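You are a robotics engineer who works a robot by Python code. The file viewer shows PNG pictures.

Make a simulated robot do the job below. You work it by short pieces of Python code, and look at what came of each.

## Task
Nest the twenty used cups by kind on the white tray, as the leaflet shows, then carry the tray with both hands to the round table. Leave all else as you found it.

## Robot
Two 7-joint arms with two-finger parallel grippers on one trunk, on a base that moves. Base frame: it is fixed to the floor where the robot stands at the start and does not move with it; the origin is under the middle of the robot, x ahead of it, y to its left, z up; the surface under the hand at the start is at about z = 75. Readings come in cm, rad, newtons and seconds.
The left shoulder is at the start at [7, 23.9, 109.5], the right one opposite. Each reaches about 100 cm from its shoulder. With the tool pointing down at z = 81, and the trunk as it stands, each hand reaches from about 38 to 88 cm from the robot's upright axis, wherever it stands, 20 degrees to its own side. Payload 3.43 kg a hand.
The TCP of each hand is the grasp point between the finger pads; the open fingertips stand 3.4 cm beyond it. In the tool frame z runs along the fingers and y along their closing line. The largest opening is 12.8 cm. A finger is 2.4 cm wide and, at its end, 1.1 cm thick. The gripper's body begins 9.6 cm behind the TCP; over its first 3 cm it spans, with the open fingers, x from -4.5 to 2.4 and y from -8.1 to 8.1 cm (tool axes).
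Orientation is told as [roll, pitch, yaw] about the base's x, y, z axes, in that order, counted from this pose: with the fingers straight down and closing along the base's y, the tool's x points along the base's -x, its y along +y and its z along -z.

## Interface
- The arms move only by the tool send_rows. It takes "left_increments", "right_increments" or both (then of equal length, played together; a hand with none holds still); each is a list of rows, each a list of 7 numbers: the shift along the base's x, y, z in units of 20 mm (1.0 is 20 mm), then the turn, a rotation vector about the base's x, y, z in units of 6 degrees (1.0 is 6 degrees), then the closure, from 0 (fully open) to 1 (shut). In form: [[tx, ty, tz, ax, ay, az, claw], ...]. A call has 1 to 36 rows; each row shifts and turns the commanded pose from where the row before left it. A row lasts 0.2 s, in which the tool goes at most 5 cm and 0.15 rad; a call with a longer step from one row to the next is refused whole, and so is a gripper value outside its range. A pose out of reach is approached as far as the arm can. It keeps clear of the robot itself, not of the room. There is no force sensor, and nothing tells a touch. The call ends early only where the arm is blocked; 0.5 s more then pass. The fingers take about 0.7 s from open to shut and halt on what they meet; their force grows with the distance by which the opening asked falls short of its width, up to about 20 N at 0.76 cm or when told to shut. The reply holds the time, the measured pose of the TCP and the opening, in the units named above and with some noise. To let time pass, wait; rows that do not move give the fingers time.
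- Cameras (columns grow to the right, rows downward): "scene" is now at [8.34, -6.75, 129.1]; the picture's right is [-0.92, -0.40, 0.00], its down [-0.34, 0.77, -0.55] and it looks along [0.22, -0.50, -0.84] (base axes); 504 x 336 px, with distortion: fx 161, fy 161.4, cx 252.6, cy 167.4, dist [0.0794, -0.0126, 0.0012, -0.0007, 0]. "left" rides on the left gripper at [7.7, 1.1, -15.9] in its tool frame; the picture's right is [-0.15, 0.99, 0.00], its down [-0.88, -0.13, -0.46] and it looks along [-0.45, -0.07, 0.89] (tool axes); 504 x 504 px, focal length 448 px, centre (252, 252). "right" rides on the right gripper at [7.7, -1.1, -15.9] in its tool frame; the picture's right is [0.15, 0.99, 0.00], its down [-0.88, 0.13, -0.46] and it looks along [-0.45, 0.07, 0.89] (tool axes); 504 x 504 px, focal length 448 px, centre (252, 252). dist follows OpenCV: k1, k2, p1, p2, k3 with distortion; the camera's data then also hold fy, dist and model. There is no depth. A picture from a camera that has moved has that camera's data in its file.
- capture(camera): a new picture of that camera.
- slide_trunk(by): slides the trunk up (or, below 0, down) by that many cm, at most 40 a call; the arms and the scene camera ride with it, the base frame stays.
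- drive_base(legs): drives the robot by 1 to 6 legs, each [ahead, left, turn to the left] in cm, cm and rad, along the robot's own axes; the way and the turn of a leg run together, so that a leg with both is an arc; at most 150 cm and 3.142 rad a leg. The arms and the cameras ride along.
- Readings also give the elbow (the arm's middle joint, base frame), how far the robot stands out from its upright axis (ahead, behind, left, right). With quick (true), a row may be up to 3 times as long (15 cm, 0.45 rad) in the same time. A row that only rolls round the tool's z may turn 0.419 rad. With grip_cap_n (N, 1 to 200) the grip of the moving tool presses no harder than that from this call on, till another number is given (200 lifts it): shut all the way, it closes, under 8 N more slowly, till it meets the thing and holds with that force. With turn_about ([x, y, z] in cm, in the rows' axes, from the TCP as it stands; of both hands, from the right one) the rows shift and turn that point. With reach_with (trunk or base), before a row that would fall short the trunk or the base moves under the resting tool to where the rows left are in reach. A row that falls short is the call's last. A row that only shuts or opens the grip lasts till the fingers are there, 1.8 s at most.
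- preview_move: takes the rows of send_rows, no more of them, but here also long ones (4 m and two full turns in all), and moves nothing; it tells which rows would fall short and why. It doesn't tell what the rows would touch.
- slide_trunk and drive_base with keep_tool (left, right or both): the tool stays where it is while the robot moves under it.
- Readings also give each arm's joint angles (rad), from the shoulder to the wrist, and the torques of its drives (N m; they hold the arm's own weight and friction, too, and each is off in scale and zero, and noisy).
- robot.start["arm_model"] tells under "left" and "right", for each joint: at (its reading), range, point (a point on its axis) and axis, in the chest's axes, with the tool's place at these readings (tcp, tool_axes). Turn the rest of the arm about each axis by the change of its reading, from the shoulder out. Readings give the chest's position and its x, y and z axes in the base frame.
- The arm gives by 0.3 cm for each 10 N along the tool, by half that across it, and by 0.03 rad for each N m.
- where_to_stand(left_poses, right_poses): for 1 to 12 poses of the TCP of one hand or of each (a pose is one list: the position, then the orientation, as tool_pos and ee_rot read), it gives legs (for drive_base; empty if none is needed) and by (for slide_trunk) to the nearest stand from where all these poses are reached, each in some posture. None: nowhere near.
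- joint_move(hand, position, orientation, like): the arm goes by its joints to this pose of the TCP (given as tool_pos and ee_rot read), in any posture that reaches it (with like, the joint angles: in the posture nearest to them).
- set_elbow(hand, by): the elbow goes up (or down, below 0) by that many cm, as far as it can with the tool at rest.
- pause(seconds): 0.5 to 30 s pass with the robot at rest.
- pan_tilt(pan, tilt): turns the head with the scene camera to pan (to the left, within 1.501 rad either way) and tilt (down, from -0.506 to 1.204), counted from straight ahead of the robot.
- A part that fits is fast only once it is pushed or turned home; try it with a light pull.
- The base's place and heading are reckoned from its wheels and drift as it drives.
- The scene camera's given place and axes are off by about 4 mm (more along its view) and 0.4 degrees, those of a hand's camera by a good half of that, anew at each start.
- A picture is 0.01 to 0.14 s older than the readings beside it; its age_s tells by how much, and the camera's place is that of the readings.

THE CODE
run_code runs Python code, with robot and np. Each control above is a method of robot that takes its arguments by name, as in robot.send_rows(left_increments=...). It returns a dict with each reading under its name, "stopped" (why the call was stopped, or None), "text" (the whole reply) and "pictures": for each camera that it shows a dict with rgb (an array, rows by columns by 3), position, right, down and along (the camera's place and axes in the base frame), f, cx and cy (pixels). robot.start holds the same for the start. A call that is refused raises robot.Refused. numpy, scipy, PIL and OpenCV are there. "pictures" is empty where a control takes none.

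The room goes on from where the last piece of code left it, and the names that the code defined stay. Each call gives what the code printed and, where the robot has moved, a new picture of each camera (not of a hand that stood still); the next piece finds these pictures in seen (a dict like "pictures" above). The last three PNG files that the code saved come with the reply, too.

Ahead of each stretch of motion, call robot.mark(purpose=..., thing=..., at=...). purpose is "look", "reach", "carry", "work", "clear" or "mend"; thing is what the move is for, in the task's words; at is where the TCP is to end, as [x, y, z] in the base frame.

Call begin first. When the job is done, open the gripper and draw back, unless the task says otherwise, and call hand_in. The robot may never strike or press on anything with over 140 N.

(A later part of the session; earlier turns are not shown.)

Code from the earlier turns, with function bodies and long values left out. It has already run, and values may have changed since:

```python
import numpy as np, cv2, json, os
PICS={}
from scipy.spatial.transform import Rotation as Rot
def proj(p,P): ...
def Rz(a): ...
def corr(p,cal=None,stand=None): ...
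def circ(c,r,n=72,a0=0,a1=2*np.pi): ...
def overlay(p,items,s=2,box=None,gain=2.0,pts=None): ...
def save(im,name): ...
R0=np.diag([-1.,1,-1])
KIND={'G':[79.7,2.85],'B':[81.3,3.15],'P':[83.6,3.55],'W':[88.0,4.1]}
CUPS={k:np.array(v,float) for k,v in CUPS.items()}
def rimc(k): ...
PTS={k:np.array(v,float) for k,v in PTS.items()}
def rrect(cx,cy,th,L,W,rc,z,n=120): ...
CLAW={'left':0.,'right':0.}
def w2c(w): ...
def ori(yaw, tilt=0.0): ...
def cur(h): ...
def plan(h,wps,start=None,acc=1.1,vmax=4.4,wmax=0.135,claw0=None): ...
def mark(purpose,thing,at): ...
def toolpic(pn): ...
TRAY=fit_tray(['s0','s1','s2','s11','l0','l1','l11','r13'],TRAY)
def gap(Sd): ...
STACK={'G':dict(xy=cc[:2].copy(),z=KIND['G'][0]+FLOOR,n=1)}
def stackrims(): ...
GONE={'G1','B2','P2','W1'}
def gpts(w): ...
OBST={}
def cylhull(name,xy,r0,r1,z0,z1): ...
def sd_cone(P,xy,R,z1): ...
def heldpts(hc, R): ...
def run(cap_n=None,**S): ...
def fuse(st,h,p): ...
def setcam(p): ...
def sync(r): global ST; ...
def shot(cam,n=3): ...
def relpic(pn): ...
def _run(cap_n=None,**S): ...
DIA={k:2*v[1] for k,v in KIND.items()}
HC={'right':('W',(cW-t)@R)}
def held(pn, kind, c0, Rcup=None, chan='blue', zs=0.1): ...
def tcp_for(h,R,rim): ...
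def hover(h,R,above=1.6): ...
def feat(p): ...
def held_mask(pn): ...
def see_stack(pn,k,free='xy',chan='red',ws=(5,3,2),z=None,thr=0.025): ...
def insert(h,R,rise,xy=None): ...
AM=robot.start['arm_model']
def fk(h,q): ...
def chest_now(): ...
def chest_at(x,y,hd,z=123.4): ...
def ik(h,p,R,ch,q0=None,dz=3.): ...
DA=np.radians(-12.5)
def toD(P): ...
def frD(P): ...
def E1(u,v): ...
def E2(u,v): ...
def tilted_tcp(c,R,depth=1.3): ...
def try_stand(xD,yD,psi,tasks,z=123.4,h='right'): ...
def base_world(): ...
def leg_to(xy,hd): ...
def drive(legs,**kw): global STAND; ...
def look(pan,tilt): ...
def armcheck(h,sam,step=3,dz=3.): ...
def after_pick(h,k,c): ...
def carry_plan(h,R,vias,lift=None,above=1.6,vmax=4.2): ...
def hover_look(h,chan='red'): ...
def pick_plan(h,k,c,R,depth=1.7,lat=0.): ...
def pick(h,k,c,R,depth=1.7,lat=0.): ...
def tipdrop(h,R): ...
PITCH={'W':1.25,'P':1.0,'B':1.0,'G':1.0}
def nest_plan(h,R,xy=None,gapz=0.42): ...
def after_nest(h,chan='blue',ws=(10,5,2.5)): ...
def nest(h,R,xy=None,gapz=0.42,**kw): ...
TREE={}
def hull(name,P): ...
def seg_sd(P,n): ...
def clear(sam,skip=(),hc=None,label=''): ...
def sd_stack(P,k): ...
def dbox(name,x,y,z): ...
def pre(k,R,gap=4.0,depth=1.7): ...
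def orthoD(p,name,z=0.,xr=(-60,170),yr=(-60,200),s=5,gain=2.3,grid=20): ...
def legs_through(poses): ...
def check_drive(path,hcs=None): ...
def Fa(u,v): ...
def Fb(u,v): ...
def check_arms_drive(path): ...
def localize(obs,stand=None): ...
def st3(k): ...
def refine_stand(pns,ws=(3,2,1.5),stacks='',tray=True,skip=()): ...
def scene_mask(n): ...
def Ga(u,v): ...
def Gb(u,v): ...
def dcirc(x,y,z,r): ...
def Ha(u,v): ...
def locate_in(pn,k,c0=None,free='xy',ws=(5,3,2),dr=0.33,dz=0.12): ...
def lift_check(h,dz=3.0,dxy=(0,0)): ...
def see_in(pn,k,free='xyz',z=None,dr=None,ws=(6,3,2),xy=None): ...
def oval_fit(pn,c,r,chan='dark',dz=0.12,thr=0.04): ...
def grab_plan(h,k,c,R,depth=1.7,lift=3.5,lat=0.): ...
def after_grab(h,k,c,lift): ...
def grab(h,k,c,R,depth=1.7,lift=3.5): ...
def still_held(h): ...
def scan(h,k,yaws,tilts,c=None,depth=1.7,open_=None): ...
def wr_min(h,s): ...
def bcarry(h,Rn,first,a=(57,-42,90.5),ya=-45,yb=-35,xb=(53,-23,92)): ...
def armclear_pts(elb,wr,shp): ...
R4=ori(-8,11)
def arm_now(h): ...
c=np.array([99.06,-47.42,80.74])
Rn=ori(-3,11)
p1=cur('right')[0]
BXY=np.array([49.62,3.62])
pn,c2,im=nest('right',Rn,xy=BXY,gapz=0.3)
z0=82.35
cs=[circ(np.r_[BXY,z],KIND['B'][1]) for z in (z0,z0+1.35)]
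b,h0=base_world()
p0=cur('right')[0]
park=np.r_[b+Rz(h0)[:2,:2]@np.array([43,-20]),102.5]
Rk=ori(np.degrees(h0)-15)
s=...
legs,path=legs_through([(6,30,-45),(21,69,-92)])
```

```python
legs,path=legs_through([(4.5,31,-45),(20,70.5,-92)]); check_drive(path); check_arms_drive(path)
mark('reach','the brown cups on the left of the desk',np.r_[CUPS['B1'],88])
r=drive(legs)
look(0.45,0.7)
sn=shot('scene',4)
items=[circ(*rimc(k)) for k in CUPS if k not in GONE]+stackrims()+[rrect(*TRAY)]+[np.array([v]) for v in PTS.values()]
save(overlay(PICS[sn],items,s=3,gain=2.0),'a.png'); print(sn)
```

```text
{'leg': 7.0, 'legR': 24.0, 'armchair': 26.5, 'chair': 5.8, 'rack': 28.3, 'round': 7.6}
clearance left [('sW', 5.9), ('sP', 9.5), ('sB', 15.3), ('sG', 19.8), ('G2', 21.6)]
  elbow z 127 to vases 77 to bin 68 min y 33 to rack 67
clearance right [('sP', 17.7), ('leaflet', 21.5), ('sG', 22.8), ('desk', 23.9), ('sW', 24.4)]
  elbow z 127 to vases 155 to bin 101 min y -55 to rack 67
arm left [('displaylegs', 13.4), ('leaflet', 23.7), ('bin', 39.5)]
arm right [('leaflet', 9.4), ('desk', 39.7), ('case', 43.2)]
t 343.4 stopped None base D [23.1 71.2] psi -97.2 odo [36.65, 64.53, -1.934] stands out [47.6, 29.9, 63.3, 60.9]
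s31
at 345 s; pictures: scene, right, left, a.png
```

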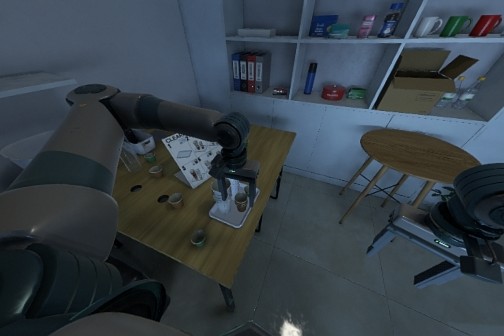

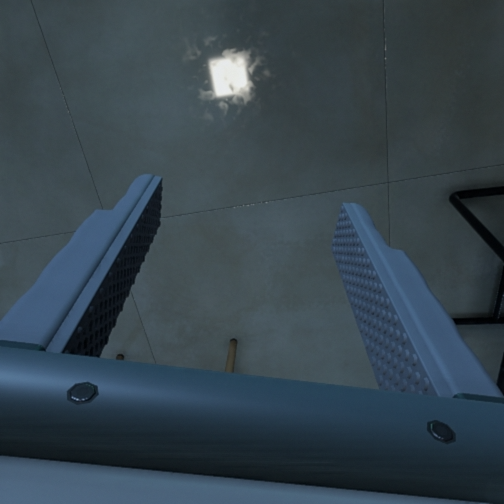

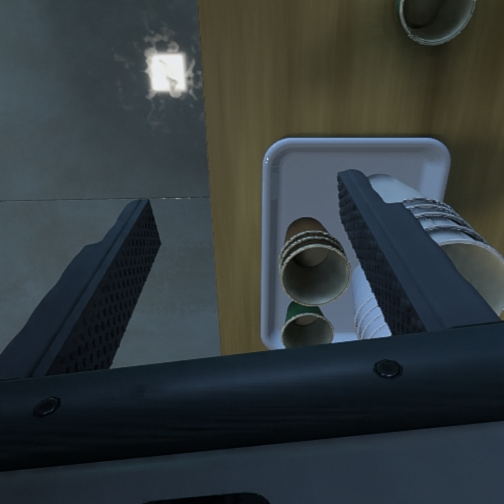

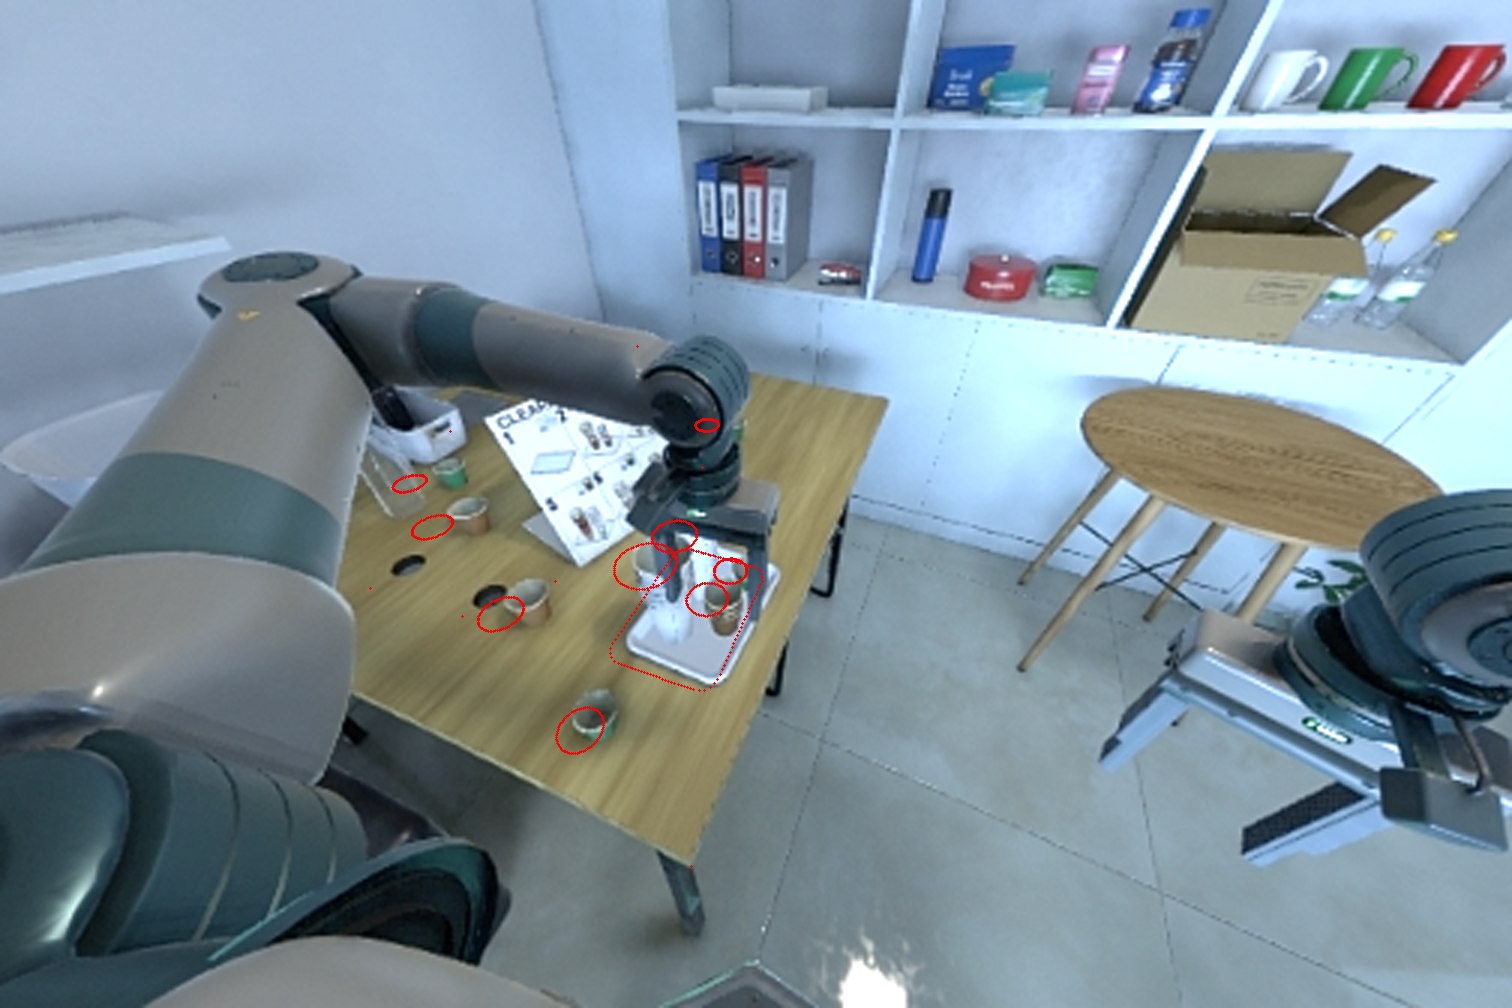

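```python
s31=sn
obs=[(sn,PTS['corner'],(693/3,866/3)),(sn,PTS['BL'],(580/3,567/3)),(sn,PTS['TL'],(485/3,418/3)),(sn,PTS['hole2'],(408/3,566/3)),(sn,PTS['hole1'],(490/3,597/3)),(sn,rimc('B5')[0],(466/3,509/3)),(sn,rimc('G4')[0],(449/3,467/3)),(sn,rimc('B1')[0],(528/3,594/3)),(sn,rimc('G2')[0],(592/3,712/3))]
localize(obs)
ln=shot('left')
refine_stand([sn,ln],stacks='B',skip=('G3',))
legs,path=legs_through([(40.5,75.0,-113)]); print(np.round(legs,2)); check_drive(path); check_arms_drive(path)
save(overlay(PICS[sn],items,s=3,gain=2.0),'a.png'); save(overlay(PICS[ln],items,s=2,gain=1.6),'b.png')
```

```text
stand [ 5.165 -3.063  0.096] base D [20.6 70.8] psi -92.8 res [-0.4 -2.9 -0.4  0.8  0.7  0.5  0.1 -0.2 -0.1 -0.   0.5  0.3  0.2  0.2 -0.9  0.9  0.3  0.6]
stand [ 5.088 -2.8    0.095] base D [20.57 71.05] psi -92.88 [('s31', 57), ('s31', 63), ('s31', 56), ('s31', 68), ('s31', 63), ('l40', 35), ('l40', 39), ('l40', 70)] 0.31
[[-8.36 18.63 -0.35]]
{'leg': 3.5, 'legR': 113.3, 'armchair': 6.0, 'chair': 59.6, 'rack': 29.8, 'round': 97.2}
clearance left [('sW', 6.6), ('sP', 15.1), ('sB', 16.8), ('G2', 21.2), ('desk', 24.0)]
  elbow z 128 to vases 85 to bin 65 min y 21 to rack 126
clearance right [('desk', 27.3), ('sB', 45.6), ('sW', 46.3), ('G2', 48.2), ('sG', 50.6)]
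  elbow z 127 to vases 150 to bin 170 min y 37 to rack 40
arm left [('displaylegs', 11.0), ('leaflet', 18.0), ('bin', 36.0)]
arm right [('desk', 39.6), ('armchair', 52.8), ('displaylegs', 55.5)]
at 345 s; pictures: a.png, b.png
```

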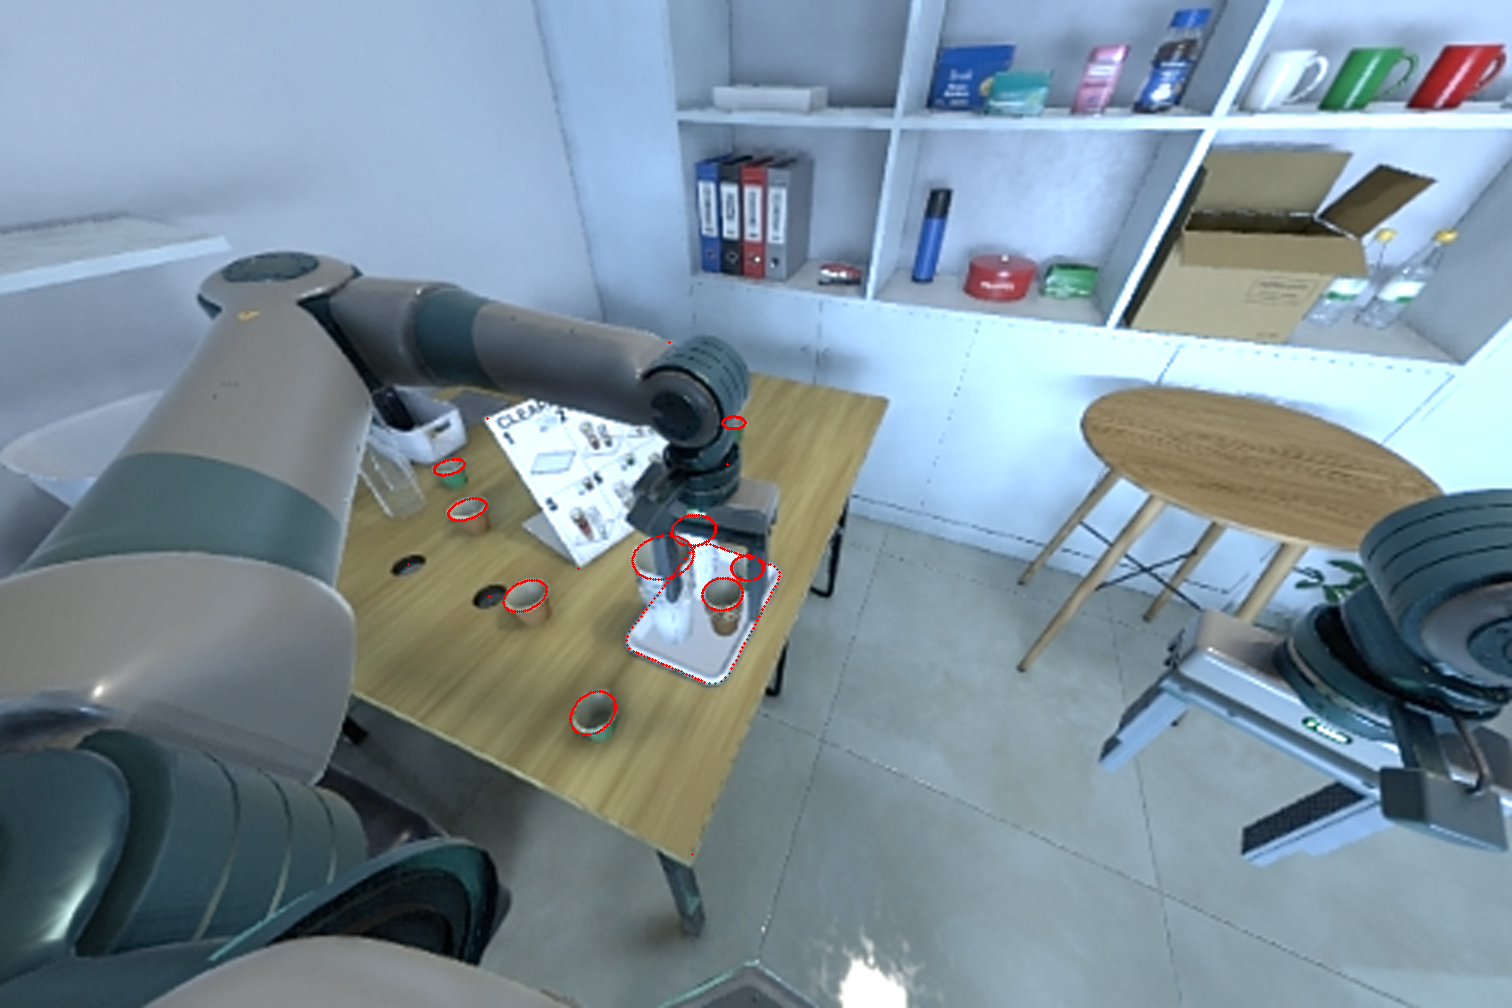

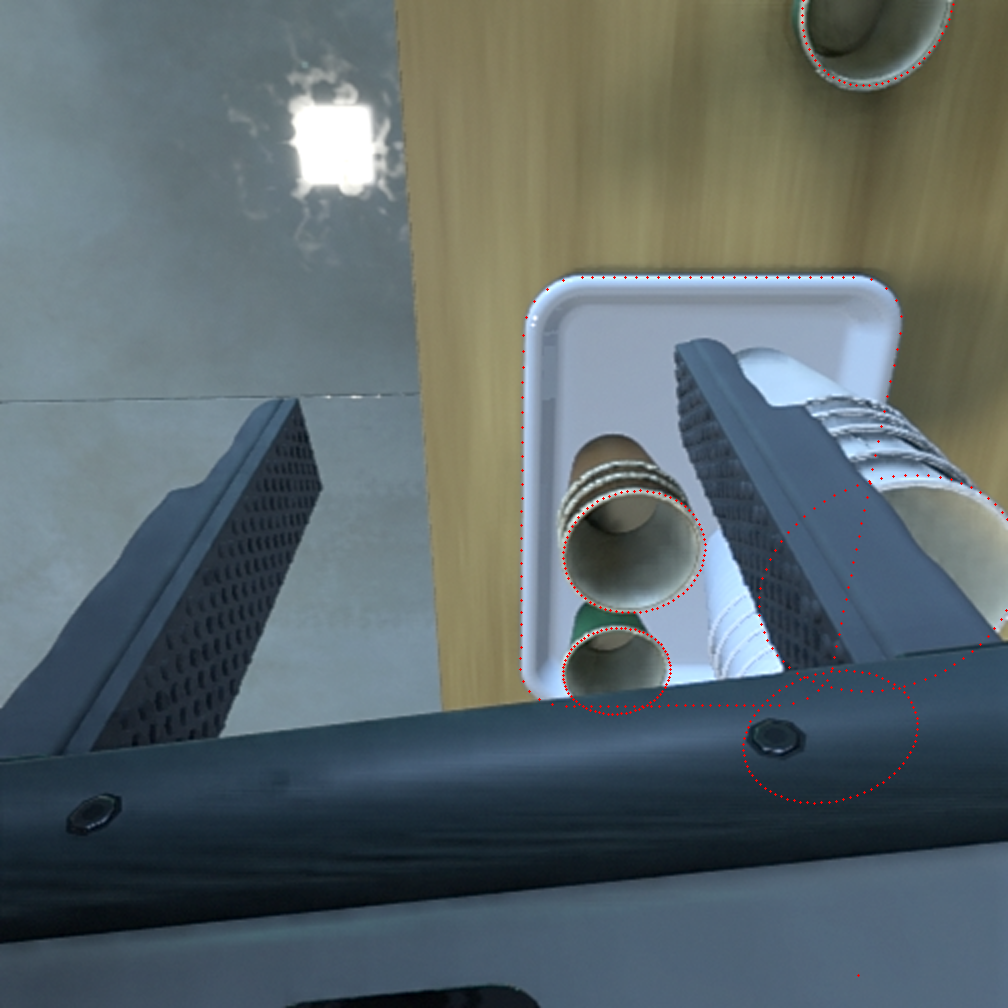

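```python
def scanv(h,k,stand,yaws,tilts,q0,dz=10.,z=123.4,depth=1.7):
    xD,yD,psi=stand; ch=chest_at(*frD([xD,yD]),np.radians(psi)+DA,z); sh=ch[0]+ch[1]@np.array(AM[h]['point'][1]); c=rimc(k)[0]
    for tl in tilts:
        for yaw in yaws:
            R=ori(yaw,tl); t=tilted_tcp(c,R,depth)
            q,e,pts=ik(h,t,R,ch,np.array(q0),dz)
            P=np.vstack([np.linspace(pts[3],pts[5],8),np.linspace(pts[1],pts[3],8)])
            cl=sorted([(round(float((seg_sd(P,n)-np.r_[np.linspace(7,5.5,8),[7.5]*8]).min()),1),n) for n in OBST])[0]
            print(k,yaw,tl,'wr',round(np.linalg.norm(t-R[:,2]*23.6-sh),1),'e',round(e,2),'arm',cl,'q7',round(q[6],2),end=' ')
            clear([(t+[0,0,z_],R,w2c(DIA[k[0]]+2)) for z_ in (0,4,8)],skip=(k,'desk','B5','B1'))
q0=[1.33,1.4,-1.77,0.74,1.85,-0.9,0.08]
for n in ('bottle1','bottle2','holder'):
    hs=OBST[n]; print(n,np.round(TREE[n].data.min(0),1) if n in TREE else None,np.round(TREE[n].data.max(0),1) if n in TREE else None)
scanv('left','G4',(42,75.3,-113),(-10,-20,-30,-40,-50),(20,25,30,35),q0)
```

```text
bottle1 [124.  -24.6  75. ] [131.6 -17.  102. ]
bottle2 [116.6 -17.4  75. ] [124.6  -9.3  96.5]
holder [123.1 -45.6  75. ] [148.8 -26.   96. ]
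G4 -10 20 wr 78.0 e 0.86 arm (5.0, 'leaflet') q7 1.11 clearance  [('bottle2', -0.7), ('bottle1', 4.8), ('holder', 7.6), ('leaflet', 8.9), ('bin', 8.9)]
G4 -20 20 wr 77.0 e 0.14 arm (5.6, 'leaflet') q7 0.91 clearance  [('bottle2', -0.6), ('bottle1', 3.9), ('holder', 8.3), ('bin', 8.5), ('leaflet', 9.2)]
G4 -30 20 wr 76.1 e 0.0 arm (6.6, 'bottle2') q7 0.89 clearance  [('bottle2', -1.4), ('bottle1', 3.2), ('holder', 7.8), ('bin', 8.5), ('leaflet', 9.0)]
G4 -40 20 wr 75.5 e 0.0 arm (5.5, 'bottle2') q7 0.75 clearance  [('bottle2', -1.3), ('bottle1', 2.5), ('holder', 7.1), ('bin', 8.0), ('leaflet', 8.8)]
G4 -50 20 wr 75.2 e 0.0 arm (4.5, 'bottle2') q7 0.56 clearance  [('bottle2', -2.2), ('bottle1', 2.1), ('holder', 6.4), ('bin', 7.1), ('leaflet', 9.9)]
G4 -10 25 wr 77.0 e 0.19 arm (3.4, 'leaflet') q7 1.18 clearance  [('bottle2', -0.6), ('bottle1', 4.7), ('leaflet', 7.2), ('holder', 7.5), ('bin', 9.5)]
G4 -20 25 wr 75.7 e 0.0 arm (6.9, 'leaflet') q7 1.21 clearance  [('bottle2', -0.7), ('bottle1', 3.9), ('leaflet', 7.5), ('holder', 8.2), ('bin', 8.8)]
G4 -30 25 wr 74.7 e 0.0 arm (7.2, 'bottle2') q7 1.11 clearance  [('bottle2', -0.7), ('bottle1', 3.1), ('leaflet', 7.3), ('holder', 7.7), ('bin', 8.5)]
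G4 -40 25 wr 73.9 e 0.0 arm (6.0, 'bottle2') q7 0.95 clearance  [('bottle2', -1.8), ('bottle1', 2.4), ('holder', 7.0), ('leaflet', 7.2), ('bin', 8.0)]
G4 -50 25 wr 73.5 e 0.0 arm (4.6, 'bottle2') q7 0.76 clearance  [('bottle2', -1.8), ('bottle1', 2.1), ('holder', 6.3), ('bin', 7.1), ('leaflet', 8.7)]
G4 -10 30 wr 76.2 e 0.0 arm (3.8, 'leaflet') q7 1.42 clearance  [('bottle2', 0.4), ('bottle1', 4.6), ('leaflet', 5.7), ('holder', 7.4), ('bin', 10.1)]
G4 -20 30 wr 74.6 e 0.0 arm (6.0, 'leaflet') q7 1.4 clearance  [('bottle2', -0.9), ('bottle1', 3.8), ('leaflet', 5.9), ('holder', 8.2), ('bin', 9.1)]
G4 -30 30 wr 73.4 e 0.0 arm (7.6, 'leaflet') q7 1.3 clearance  [('bottle2', -0.8), ('bottle1', 3.0), ('leaflet', 5.8), ('holder', 7.7), ('bin', 8.5)]
G4 -40 30 wr 72.4 e 0.0 arm (6.6, 'bottle2') q7 1.16 clearance  [('bottle2', -1.5), ('bottle1', 2.4), ('leaflet', 5.8), ('holder', 6.9), ('bin', 8.0)]
G4 -50 30 wr 71.9 e 0.0 arm (5.0, 'bottle2') q7 0.96 clearance  [('bottle2', -2.3), ('bottle1', 2.0), ('holder', 6.2), ('bin', 7.1), ('leaflet', 7.7)]
G4 -10 35 wr 75.5 e 0.0 arm (3.1, 'leaflet') q7 1.58 clearance  [('bottle2', 1.3), ('leaflet', 4.3), ('bottle1', 4.5), ('holder', 7.4), ('bin', 10.8)]
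G4 -20 35 wr 73.7 e 0.0 arm (4.8, 'leaflet') q7 1.53 clearance  [('bottle2', -0.1), ('bottle1', 3.7), ('leaflet', 4.5), ('holder', 8.1), ('bin', 9.6)]
G4 -30 35 wr 72.2 e 0.0 arm (6.4, 'leaflet') q7 1.47 clearance  [('bottle2', -1.2), ('bottle1', 3.0), ('leaflet', 4.3), ('holder', 7.6), ('bin', 8.6)]
G4 -40 35 wr 71.2 e 0.0 arm (7.4, 'bottle2') q7 1.33 clearance  [('bottle2', -1.1), ('bottle1', 2.3), ('leaflet', 4.5), ('holder', 6.9), ('bin', 8.0)]
G4 -50 35 wr 70.6 e 0.01 arm (5.8, 'bottle2') q7 1.14 clearance  [('bottle2', -2.5), ('bottle1', 2.0), ('holder', 6.1), ('leaflet', 7.0), ('bin', 7.1)]
at 345 s; pictures: none, as the robot has not moved
```

```python
B2=np.array([120.6,-13.35])
cand=[]
for n,p in PICS.items():
    q=corr(p); d=np.r_[B2,86]-q['position']; 
    if d@q['along']<5: continue
    uv=proj(q,np.array([np.r_[B2,76],np.r_[B2,95]]))
    if (uv[:,0]>0).all() and (uv[:,0]<504).all() and (uv[:,1]>0).all() and (uv[:,1]<(336 if n[0]=='s' else 360)).all(): cand.append((n,round(float(np.linalg.norm(d))),np.round(uv).astype(int).tolist()))
print(cand)
```

```text
[('s1', 116, [[246, 128], [245, 101]]), ('s2', 122, [[246, 144], [246, 121]]), ('s11', 122, [[246, 145], [246, 122]]), ('s12', 122, [[246, 145], [246, 122]]), ('s13', 122, [[247, 145], [246, 121]]), ('s14', 122, [[246, 145], [246, 122]]), ('s15', 122, [[247, 145], [246, 121]]), ('s16', 120, [[228, 138], [225, 114]]), ('s17', 120, [[228, 138], [225, 114]]), ('s18', 120, [[228, 138], [225, 114]]), ('s19', 120, [[228, 138], [225, 114]]), ('s20', 120, [[228, 138], [225, 114]]), ('s21', 120, [[228, 139], [225, 115]]), ('s22', 120, [[228, 139], [225, 114]]), ('s23', 120, [[228, 139], [225, 115]]), ('s24', 123, [[415, 190], [442, 163]]), ('s25', 112, [[88, 205], [57, 177]]), ('s26', 112, [[88, 204], [58, 176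]]), ('s27', 112, [[89, 205], [58, 177]]), ('s28', 112, [[89, 205], [58, 177]]), ('s29', 122, [[200, 141], [193, 117]]), ('s30', 120, [[226, 139], [223, 115]]), ('s31', 121, [[136, 169], [120, 142]])]
at 345 s; pictures: none, as the robot has not moved
```

```python
def crop(n,box,s,items=[],gain=2.2): return overlay(PICS[n],items,s=s,box=box,gain=gain)
rings=[circ(np.r_[B2,z],r)[::4] for z,r in ((75.2,3.4),(85,3.4),(95.3,1.5))]+[circ(*rimc('G4'))[::3]]
ims=[crop('s25',(30,140,130,230),7),crop('s25',(30,140,130,230),7,rings)]
save(np.hstack(ims),'a.png')
ims=[crop('s31',(105,120,175,185),10),crop('s31',(105,120,175,185),10,rings)]
save(np.hstack(ims),'b.png')
ims=[crop('s19',(205,90,255,150),12),crop('s19',(205,90,255,150),12,rings)]
save(np.hstack(ims),'c.png')
```

```text
at 345 s; pictures: a.png, b.png, c.png
```

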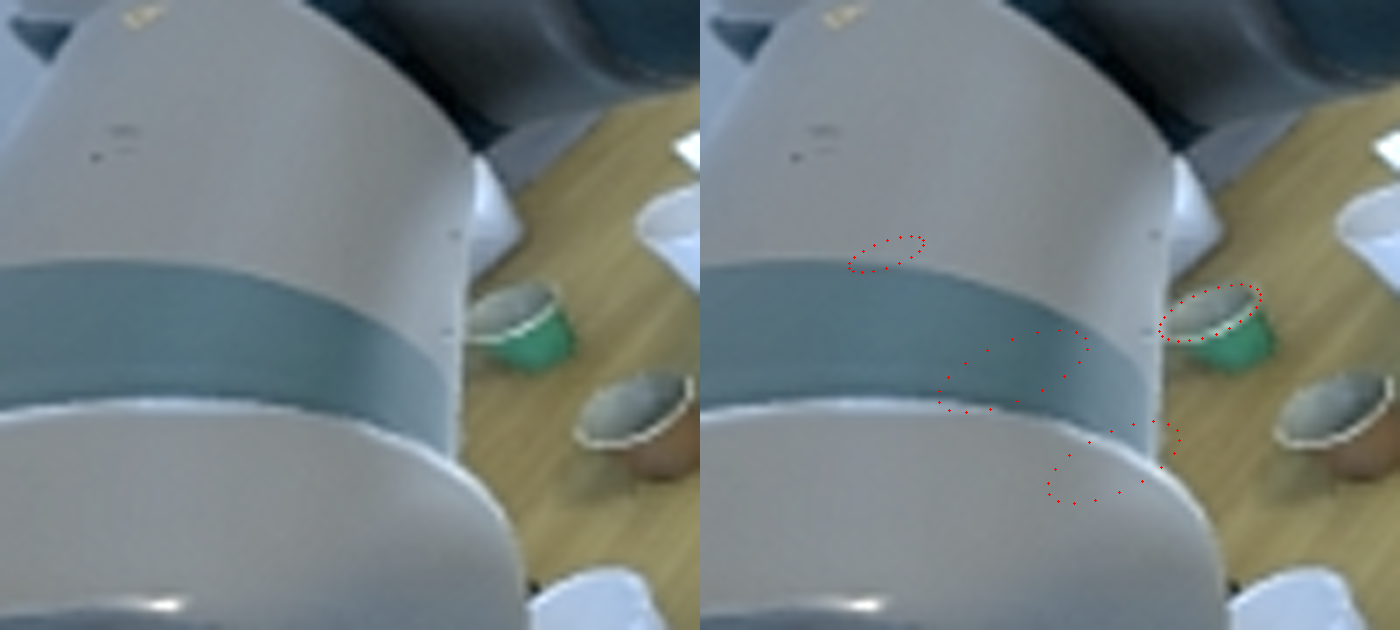

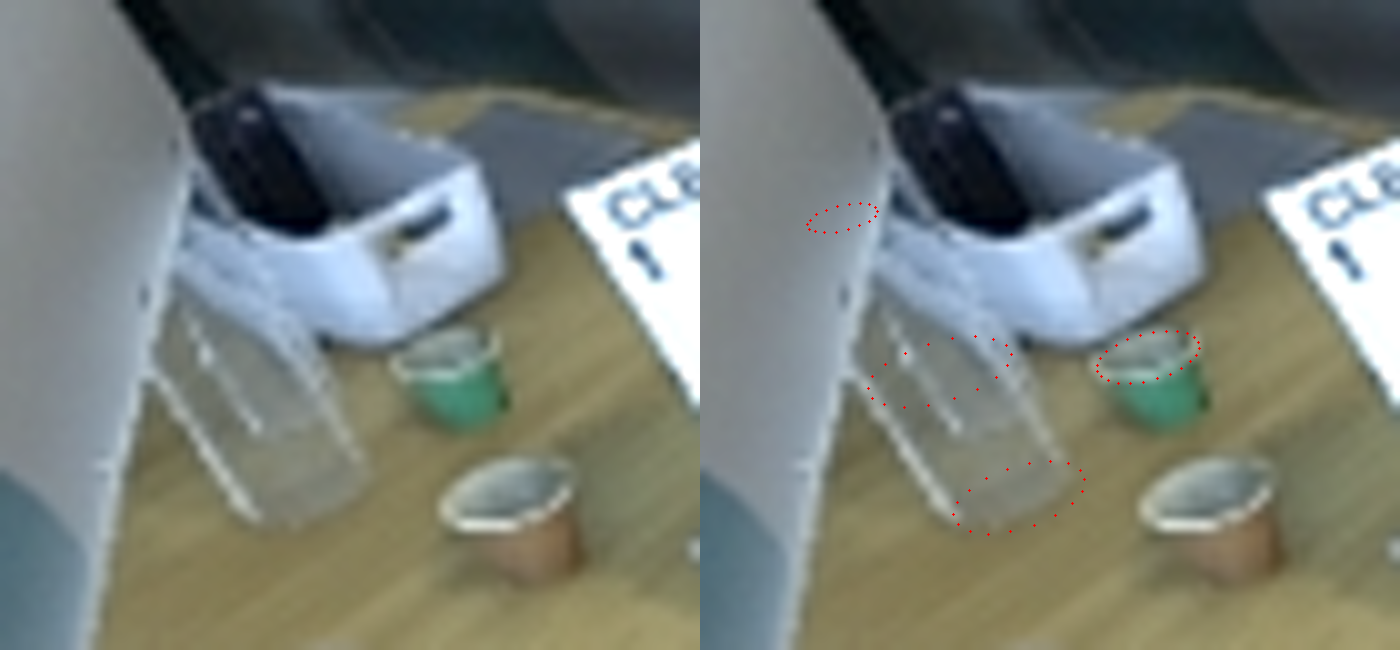

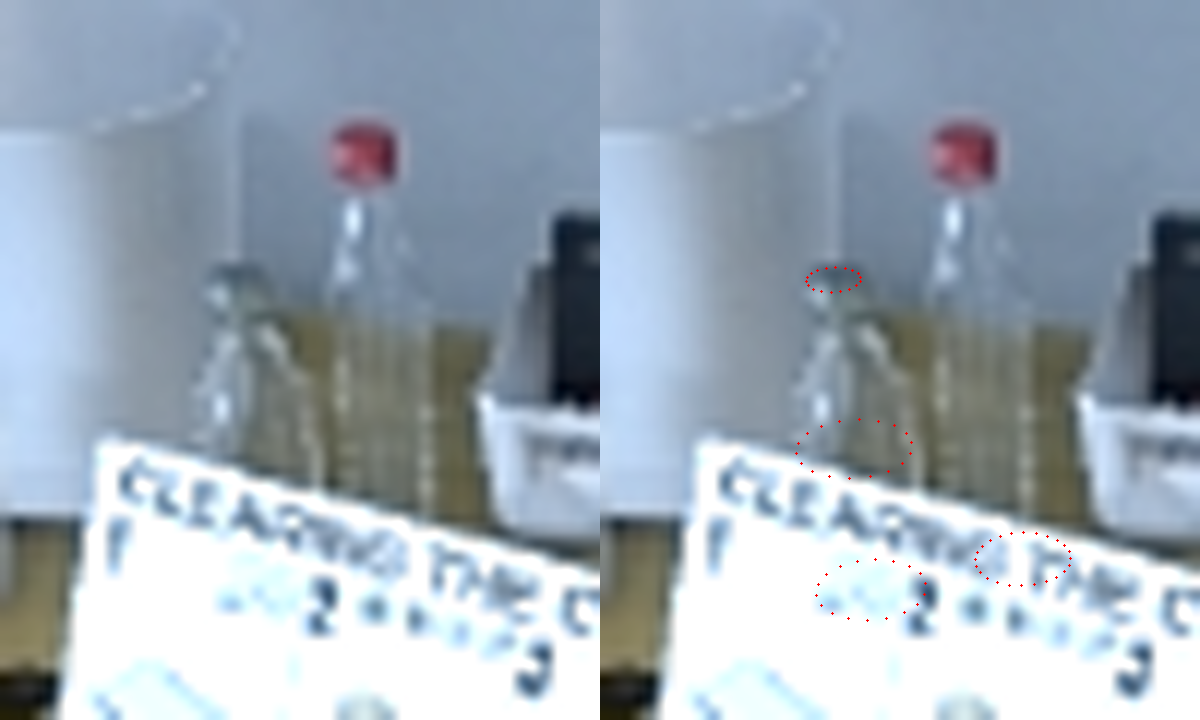

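```python
B2=np.array([121.0,-13.6])
def ringpts(c,prof): return np.vstack([np.c_[c[0]+r*np.cos(a),c[1]+r*np.sin(a),np.full(len(a),z)] for z,r in prof for a in [np.linspace(0,2*np.pi,24,endpoint=False)]])
def ori3(yaw,tilt,roll): return Rz(np.radians(yaw))@Rot.from_rotvec([np.radians(roll),0,0]).as_matrix()@Rot.from_rotvec([0,-np.radians(tilt),0]).as_matrix()@R0
print(ori3(0,30,8)[:,2])
```

```text
[ 0.5         0.12052744 -0.8575973 ]
at 345 s; pictures: none, as the robot has not moved
```

```python
hull('bottle2',ringpts(B2,[(75.2,3.8),(88.7,3.8),(93.5,2.2),(96,2.0)]))
def gclear(t,R,w,names):
    P=t+gpts2(w)@R.T; return {n:float(seg_sd(P,n).min()) for n in names}
def gpts2(w):
    P=[gpts(w)]
    for sg in(1,-1):
        for z in np.arange(-15,-9.5,1.35):
            P.append([[x,sg*8.1,z] for x in np.linspace(-4.5,2.4,7)])
        for z in np.arange(-9,3.4,1.): P.append([[x,sg*(w/2+(1.1 if z>0 else 1.7)),z] for x in(-1.2,1.2)])
    return np.vstack(P)
c=rimc('G4')[0]; res=[]
for stand in [(43,75.3,-113),(43.5,75,-125)]:
  for z in (123.4,115):
    ch=chest_at(*frD(stand[:2]),np.radians(stand[2])+DA,z); sh=ch[0]+ch[1]@np.array(AM['left']['point'][1])
    for yaw in (-5,-15,-25,-35):
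      for tl in (20,26,32,38):
        for ro in (0,6,12):
            R=ori3(yaw,tl,ro); t=tilted_tcp(c,R,1.7); wr=np.linalg.norm(t-R[:,2]*23.6-sh)
            if wr>75.8: continue
            g=gclear(t,R,7.1,('bottle2','bottle1','leaflet')); 
            if min(g.values())<1.2: continue
            q,e,pts=ik('left',t,R,ch,np.array(q0),(z-100)*0.55)
            P=np.vstack([np.linspace(pts[3],pts[5],16),np.linspace(pts[1],pts[3],8)])
            cl=min((seg_sd(P,n)-np.r_[np.linspace(7,5.5,16),[7.5]*8]).min() for n in ('leaflet','bottle2','bin','displaylegs'))
            res.append((round(min(min(g.values()),cl*0.7),1),stand,z,yaw,tl,ro,round(wr,1),{k:round(v,1) for k,v in g.items()},round(cl,1),np.round(pts[3])))
res.sort(key=lambda r:-r[0])
for r_ in res[:25]: print(r_)
```

```text
(1.5, (43, 75.3, -113), 123.4, -25, 32, 12, np.float64(75.8), {'bottle2': 1.5, 'bottle1': 3.5, 'leaflet': 5.3}, np.float64(2.9), array([ 95.,   9., 114.]))
(1.5, (43, 75.3, -113), 123.4, -25, 38, 12, np.float64(74.5), {'bottle2': 1.5, 'bottle1': 3.4, 'leaflet': 3.7}, np.float64(2.2), array([ 98.,  10., 113.]))
(1.5, (43, 75.3, -113), 115, -15, 32, 6, np.float64(74.1), {'bottle2': 1.5, 'bottle1': 4.2, 'leaflet': 5.3}, np.float64(4.4), array([100.,  11., 110.]))
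(1.5, (43, 75.3, -113), 115, -15, 38, 6, np.float64(72.9), {'bottle2': 1.5, 'bottle1': 4.2, 'leaflet': 3.7}, np.float64(3.1), array([101.,  11., 109.]))
(1.5, (43, 75.3, -113), 115, -25, 26, 12, np.float64(75.3), {'bottle2': 1.5, 'bottle1': 3.6, 'leaflet': 7.2}, np.float64(4.6), array([ 98.,   9., 110.]))
(1.5, (43, 75.3, -113), 115, -25, 32, 12, np.float64(73.6), {'bottle2': 1.5, 'bottle1': 3.5, 'leaflet': 5.3}, np.float64(4.2), array([100.,  11., 109.]))
(1.5, (43, 75.3, -113), 115, -25, 38, 12, np.float64(72.2), {'bottle2': 1.5, 'bottle1': 3.4, 'leaflet': 3.7}, np.float64(3.1), array([101.,  12., 109.]))
(1.5, (43.5, 75, -125), 123.4, -15, 32, 6, np.float64(75.1), {'bottle2': 1.5, 'bottle1': 4.2, 'leaflet': 5.3}, np.float64(3.3), array([ 94.,   7., 116.]))
(1.5, (43.5, 75, -125), 123.4, -25, 32, 12, np.float64(74.7), {'bottle2': 1.5, 'bottle1': 3.5, 'leaflet': 5.3}, np.float64(3.2), array([ 95.,   7., 116.]))
(np.float64(1.5), (43.5, 75, -125), 123.4, -25, 38, 12, np.float64(73.4), {'bottle2': 1.5, 'bottle1': 3.4, 'leaflet': 3.7}, np.float64(2.1), array([ 96.,   8., 117.]))
(1.5, (43.5, 75, -125), 115, -15, 32, 6, np.float64(73.0), {'bottle2': 1.5, 'bottle1': 4.2, 'leaflet': 5.3}, np.float64(4.3), array([ 99.,  10., 112.]))
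(1.5, (43.5, 75, -125), 115, -15, 32, 12, np.float64(74.7), {'bottle2': 1.5, 'bottle1': 4.2, 'leaflet': 5.7}, np.float64(2.3), array([ 96.,   7., 112.]))
(1.5, (43.5, 75, -125), 115, -15, 38, 6, np.float64(71.8), {'bottle2': 1.5, 'bottle1': 4.2, 'leaflet': 3.7}, np.float64(2.9), array([ 99.,  10., 112.]))
(1.5, (43.5, 75, -125), 115, -25, 26, 12, np.float64(74.3), {'bottle2': 1.5, 'bottle1': 3.6, 'leaflet': 7.2}, np.float64(4.7), array([ 97.,   8., 113.]))
(1.5, (43.5, 75, -125), 115, -25, 32, 12, np.float64(72.6), {'bottle2': 1.5, 'bottle1': 3.5, 'leaflet': 5.3}, np.float64(4.0), array([ 99.,  10., 112.]))
(1.5, (43.5, 75, -125), 115, -25, 38, 12, np.float64(71.0), {'bottle2': 1.5, 'bottle1': 3.4, 'leaflet': 3.7}, np.float64(3.0), array([101.,  12., 109.]))
(np.float64(1.4), (43, 75.3, -113), 123.4, -15, 38, 6, np.float64(75.2), {'bottle2': 1.5, 'bottle1': 4.2, 'leaflet': 3.7}, np.float64(2.0), array([ 96.,   9., 113.]))
(1.4, (43, 75.3, -113), 115, -5, 32, 0, np.float64(74.2), {'bottle2': 1.4, 'bottle1': 4.9, 'leaflet': 5.4}, np.float64(4.4), array([ 99.,  10., 110.]))
(1.4, (43, 75.3, -113), 115, -5, 38, 0, np.float64(73.5), {'bottle2': 1.4, 'bottle1': 4.8, 'leaflet': 3.8}, np.float64(2.9), array([100.,  11., 109.]))
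(1.4, (43.5, 75, -125), 123.4, -5, 32, 0, np.float64(75.2), {'bottle2': 1.4, 'bottle1': 4.9, 'leaflet': 5.4}, np.float64(3.3), array([ 94.,   7., 116.]))
(np.float64(1.4), (43.5, 75, -125), 123.4, -15, 38, 6, np.float64(74.0), {'bottle2': 1.5, 'bottle1': 4.2, 'leaflet': 3.7}, np.float64(2.1), array([ 95.,   7., 116.]))
(1.4, (43.5, 75, -125), 115, -5, 32, 0, np.float64(73.2), {'bottle2': 1.4, 'bottle1': 4.9, 'leaflet': 5.4}, np.float64(4.3), array([ 99.,  10., 112.]))
(1.4, (43.5, 75, -125), 115, -5, 32, 6, np.float64(75.0), {'bottle2': 1.4, 'bottle1': 4.9, 'leaflet': 5.9}, np.float64(2.4), array([ 95.,   7., 111.]))
(1.4, (43.5, 75, -125), 115, -5, 38, 0, np.float64(72.3), {'bottle2': 1.4, 'bottle1': 4.8, 'leaflet': 3.8}, np.float64(2.7), array([ 98.,   9., 112.]))
(1.3, (43, 75.3, -113), 123.4, -15, 38, 0, np.float64(73.6), {'bottle2': 1.3, 'bottle1': 4.1, 'leaflet': 3.4}, np.float64(3.6), array([100.,  11., 114.]))
at 345 s; pictures: none, as the robot has not moved
```

```python
legs,path=legs_through([(42.3,75.6,-126)]); print(np.round(legs,2)); check_drive(path); check_arms_drive(path)
P=np.array([toD(p) for p,h in path]); print(np.round(P[::8],1))
```

```text
[[-11.69  19.24  -0.58]]
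{'leg': 4.0, 'legR': 113.4, 'armchair': 4.2, 'chair': 59.6, 'rack': 29.8, 'round': 97.3}
clearance left [('sW', 9.0), ('sB', 17.2), ('sP', 17.8), ('G2', 21.6), ('desk', 24.0)]
  elbow z 128 to vases 85 to bin 68 min y 14 to rack 126
clearance right [('desk', 32.4), ('sB', 46.0), ('sW', 48.3), ('sG', 50.9), ('sP', 52.5)]
  elbow z 127 to vases 146 to bin 173 min y 37 to rack 26
arm left [('displaylegs', 13.7), ('leaflet', 23.3), ('desk', 39.5)]
arm right [('desk', 39.6), ('displaylegs', 52.5), ('armchair', 52.8)]
[[21.1 71.3]
 [25.2 73.2]
 [29.5 74.5]
 [33.9 75.4]
 [38.4 75.7]]
at 345 s; pictures: none, as the robot has not moved
```

```python
mark('reach','the brown cups on the left of the desk',np.r_[CUPS['B1'],88])
r=drive(legs)
sn=shot('scene',4); ln=shot('left')
save(overlay(PICS[sn],items,s=3,gain=2.0),'a.png'); save(overlay(PICS[ln],items,s=2,gain=1.6),'b.png'); print(sn,ln)
```

```text
t 347.5 stopped None base D [43.2 75.2] psi -126.5 odo [59.41, 61.5, -2.521] stands out [47.6, 29.9, 63.3, 60.9]
s32 l41
at 348 s; pictures: scene, right, left, a.png, b.png
```

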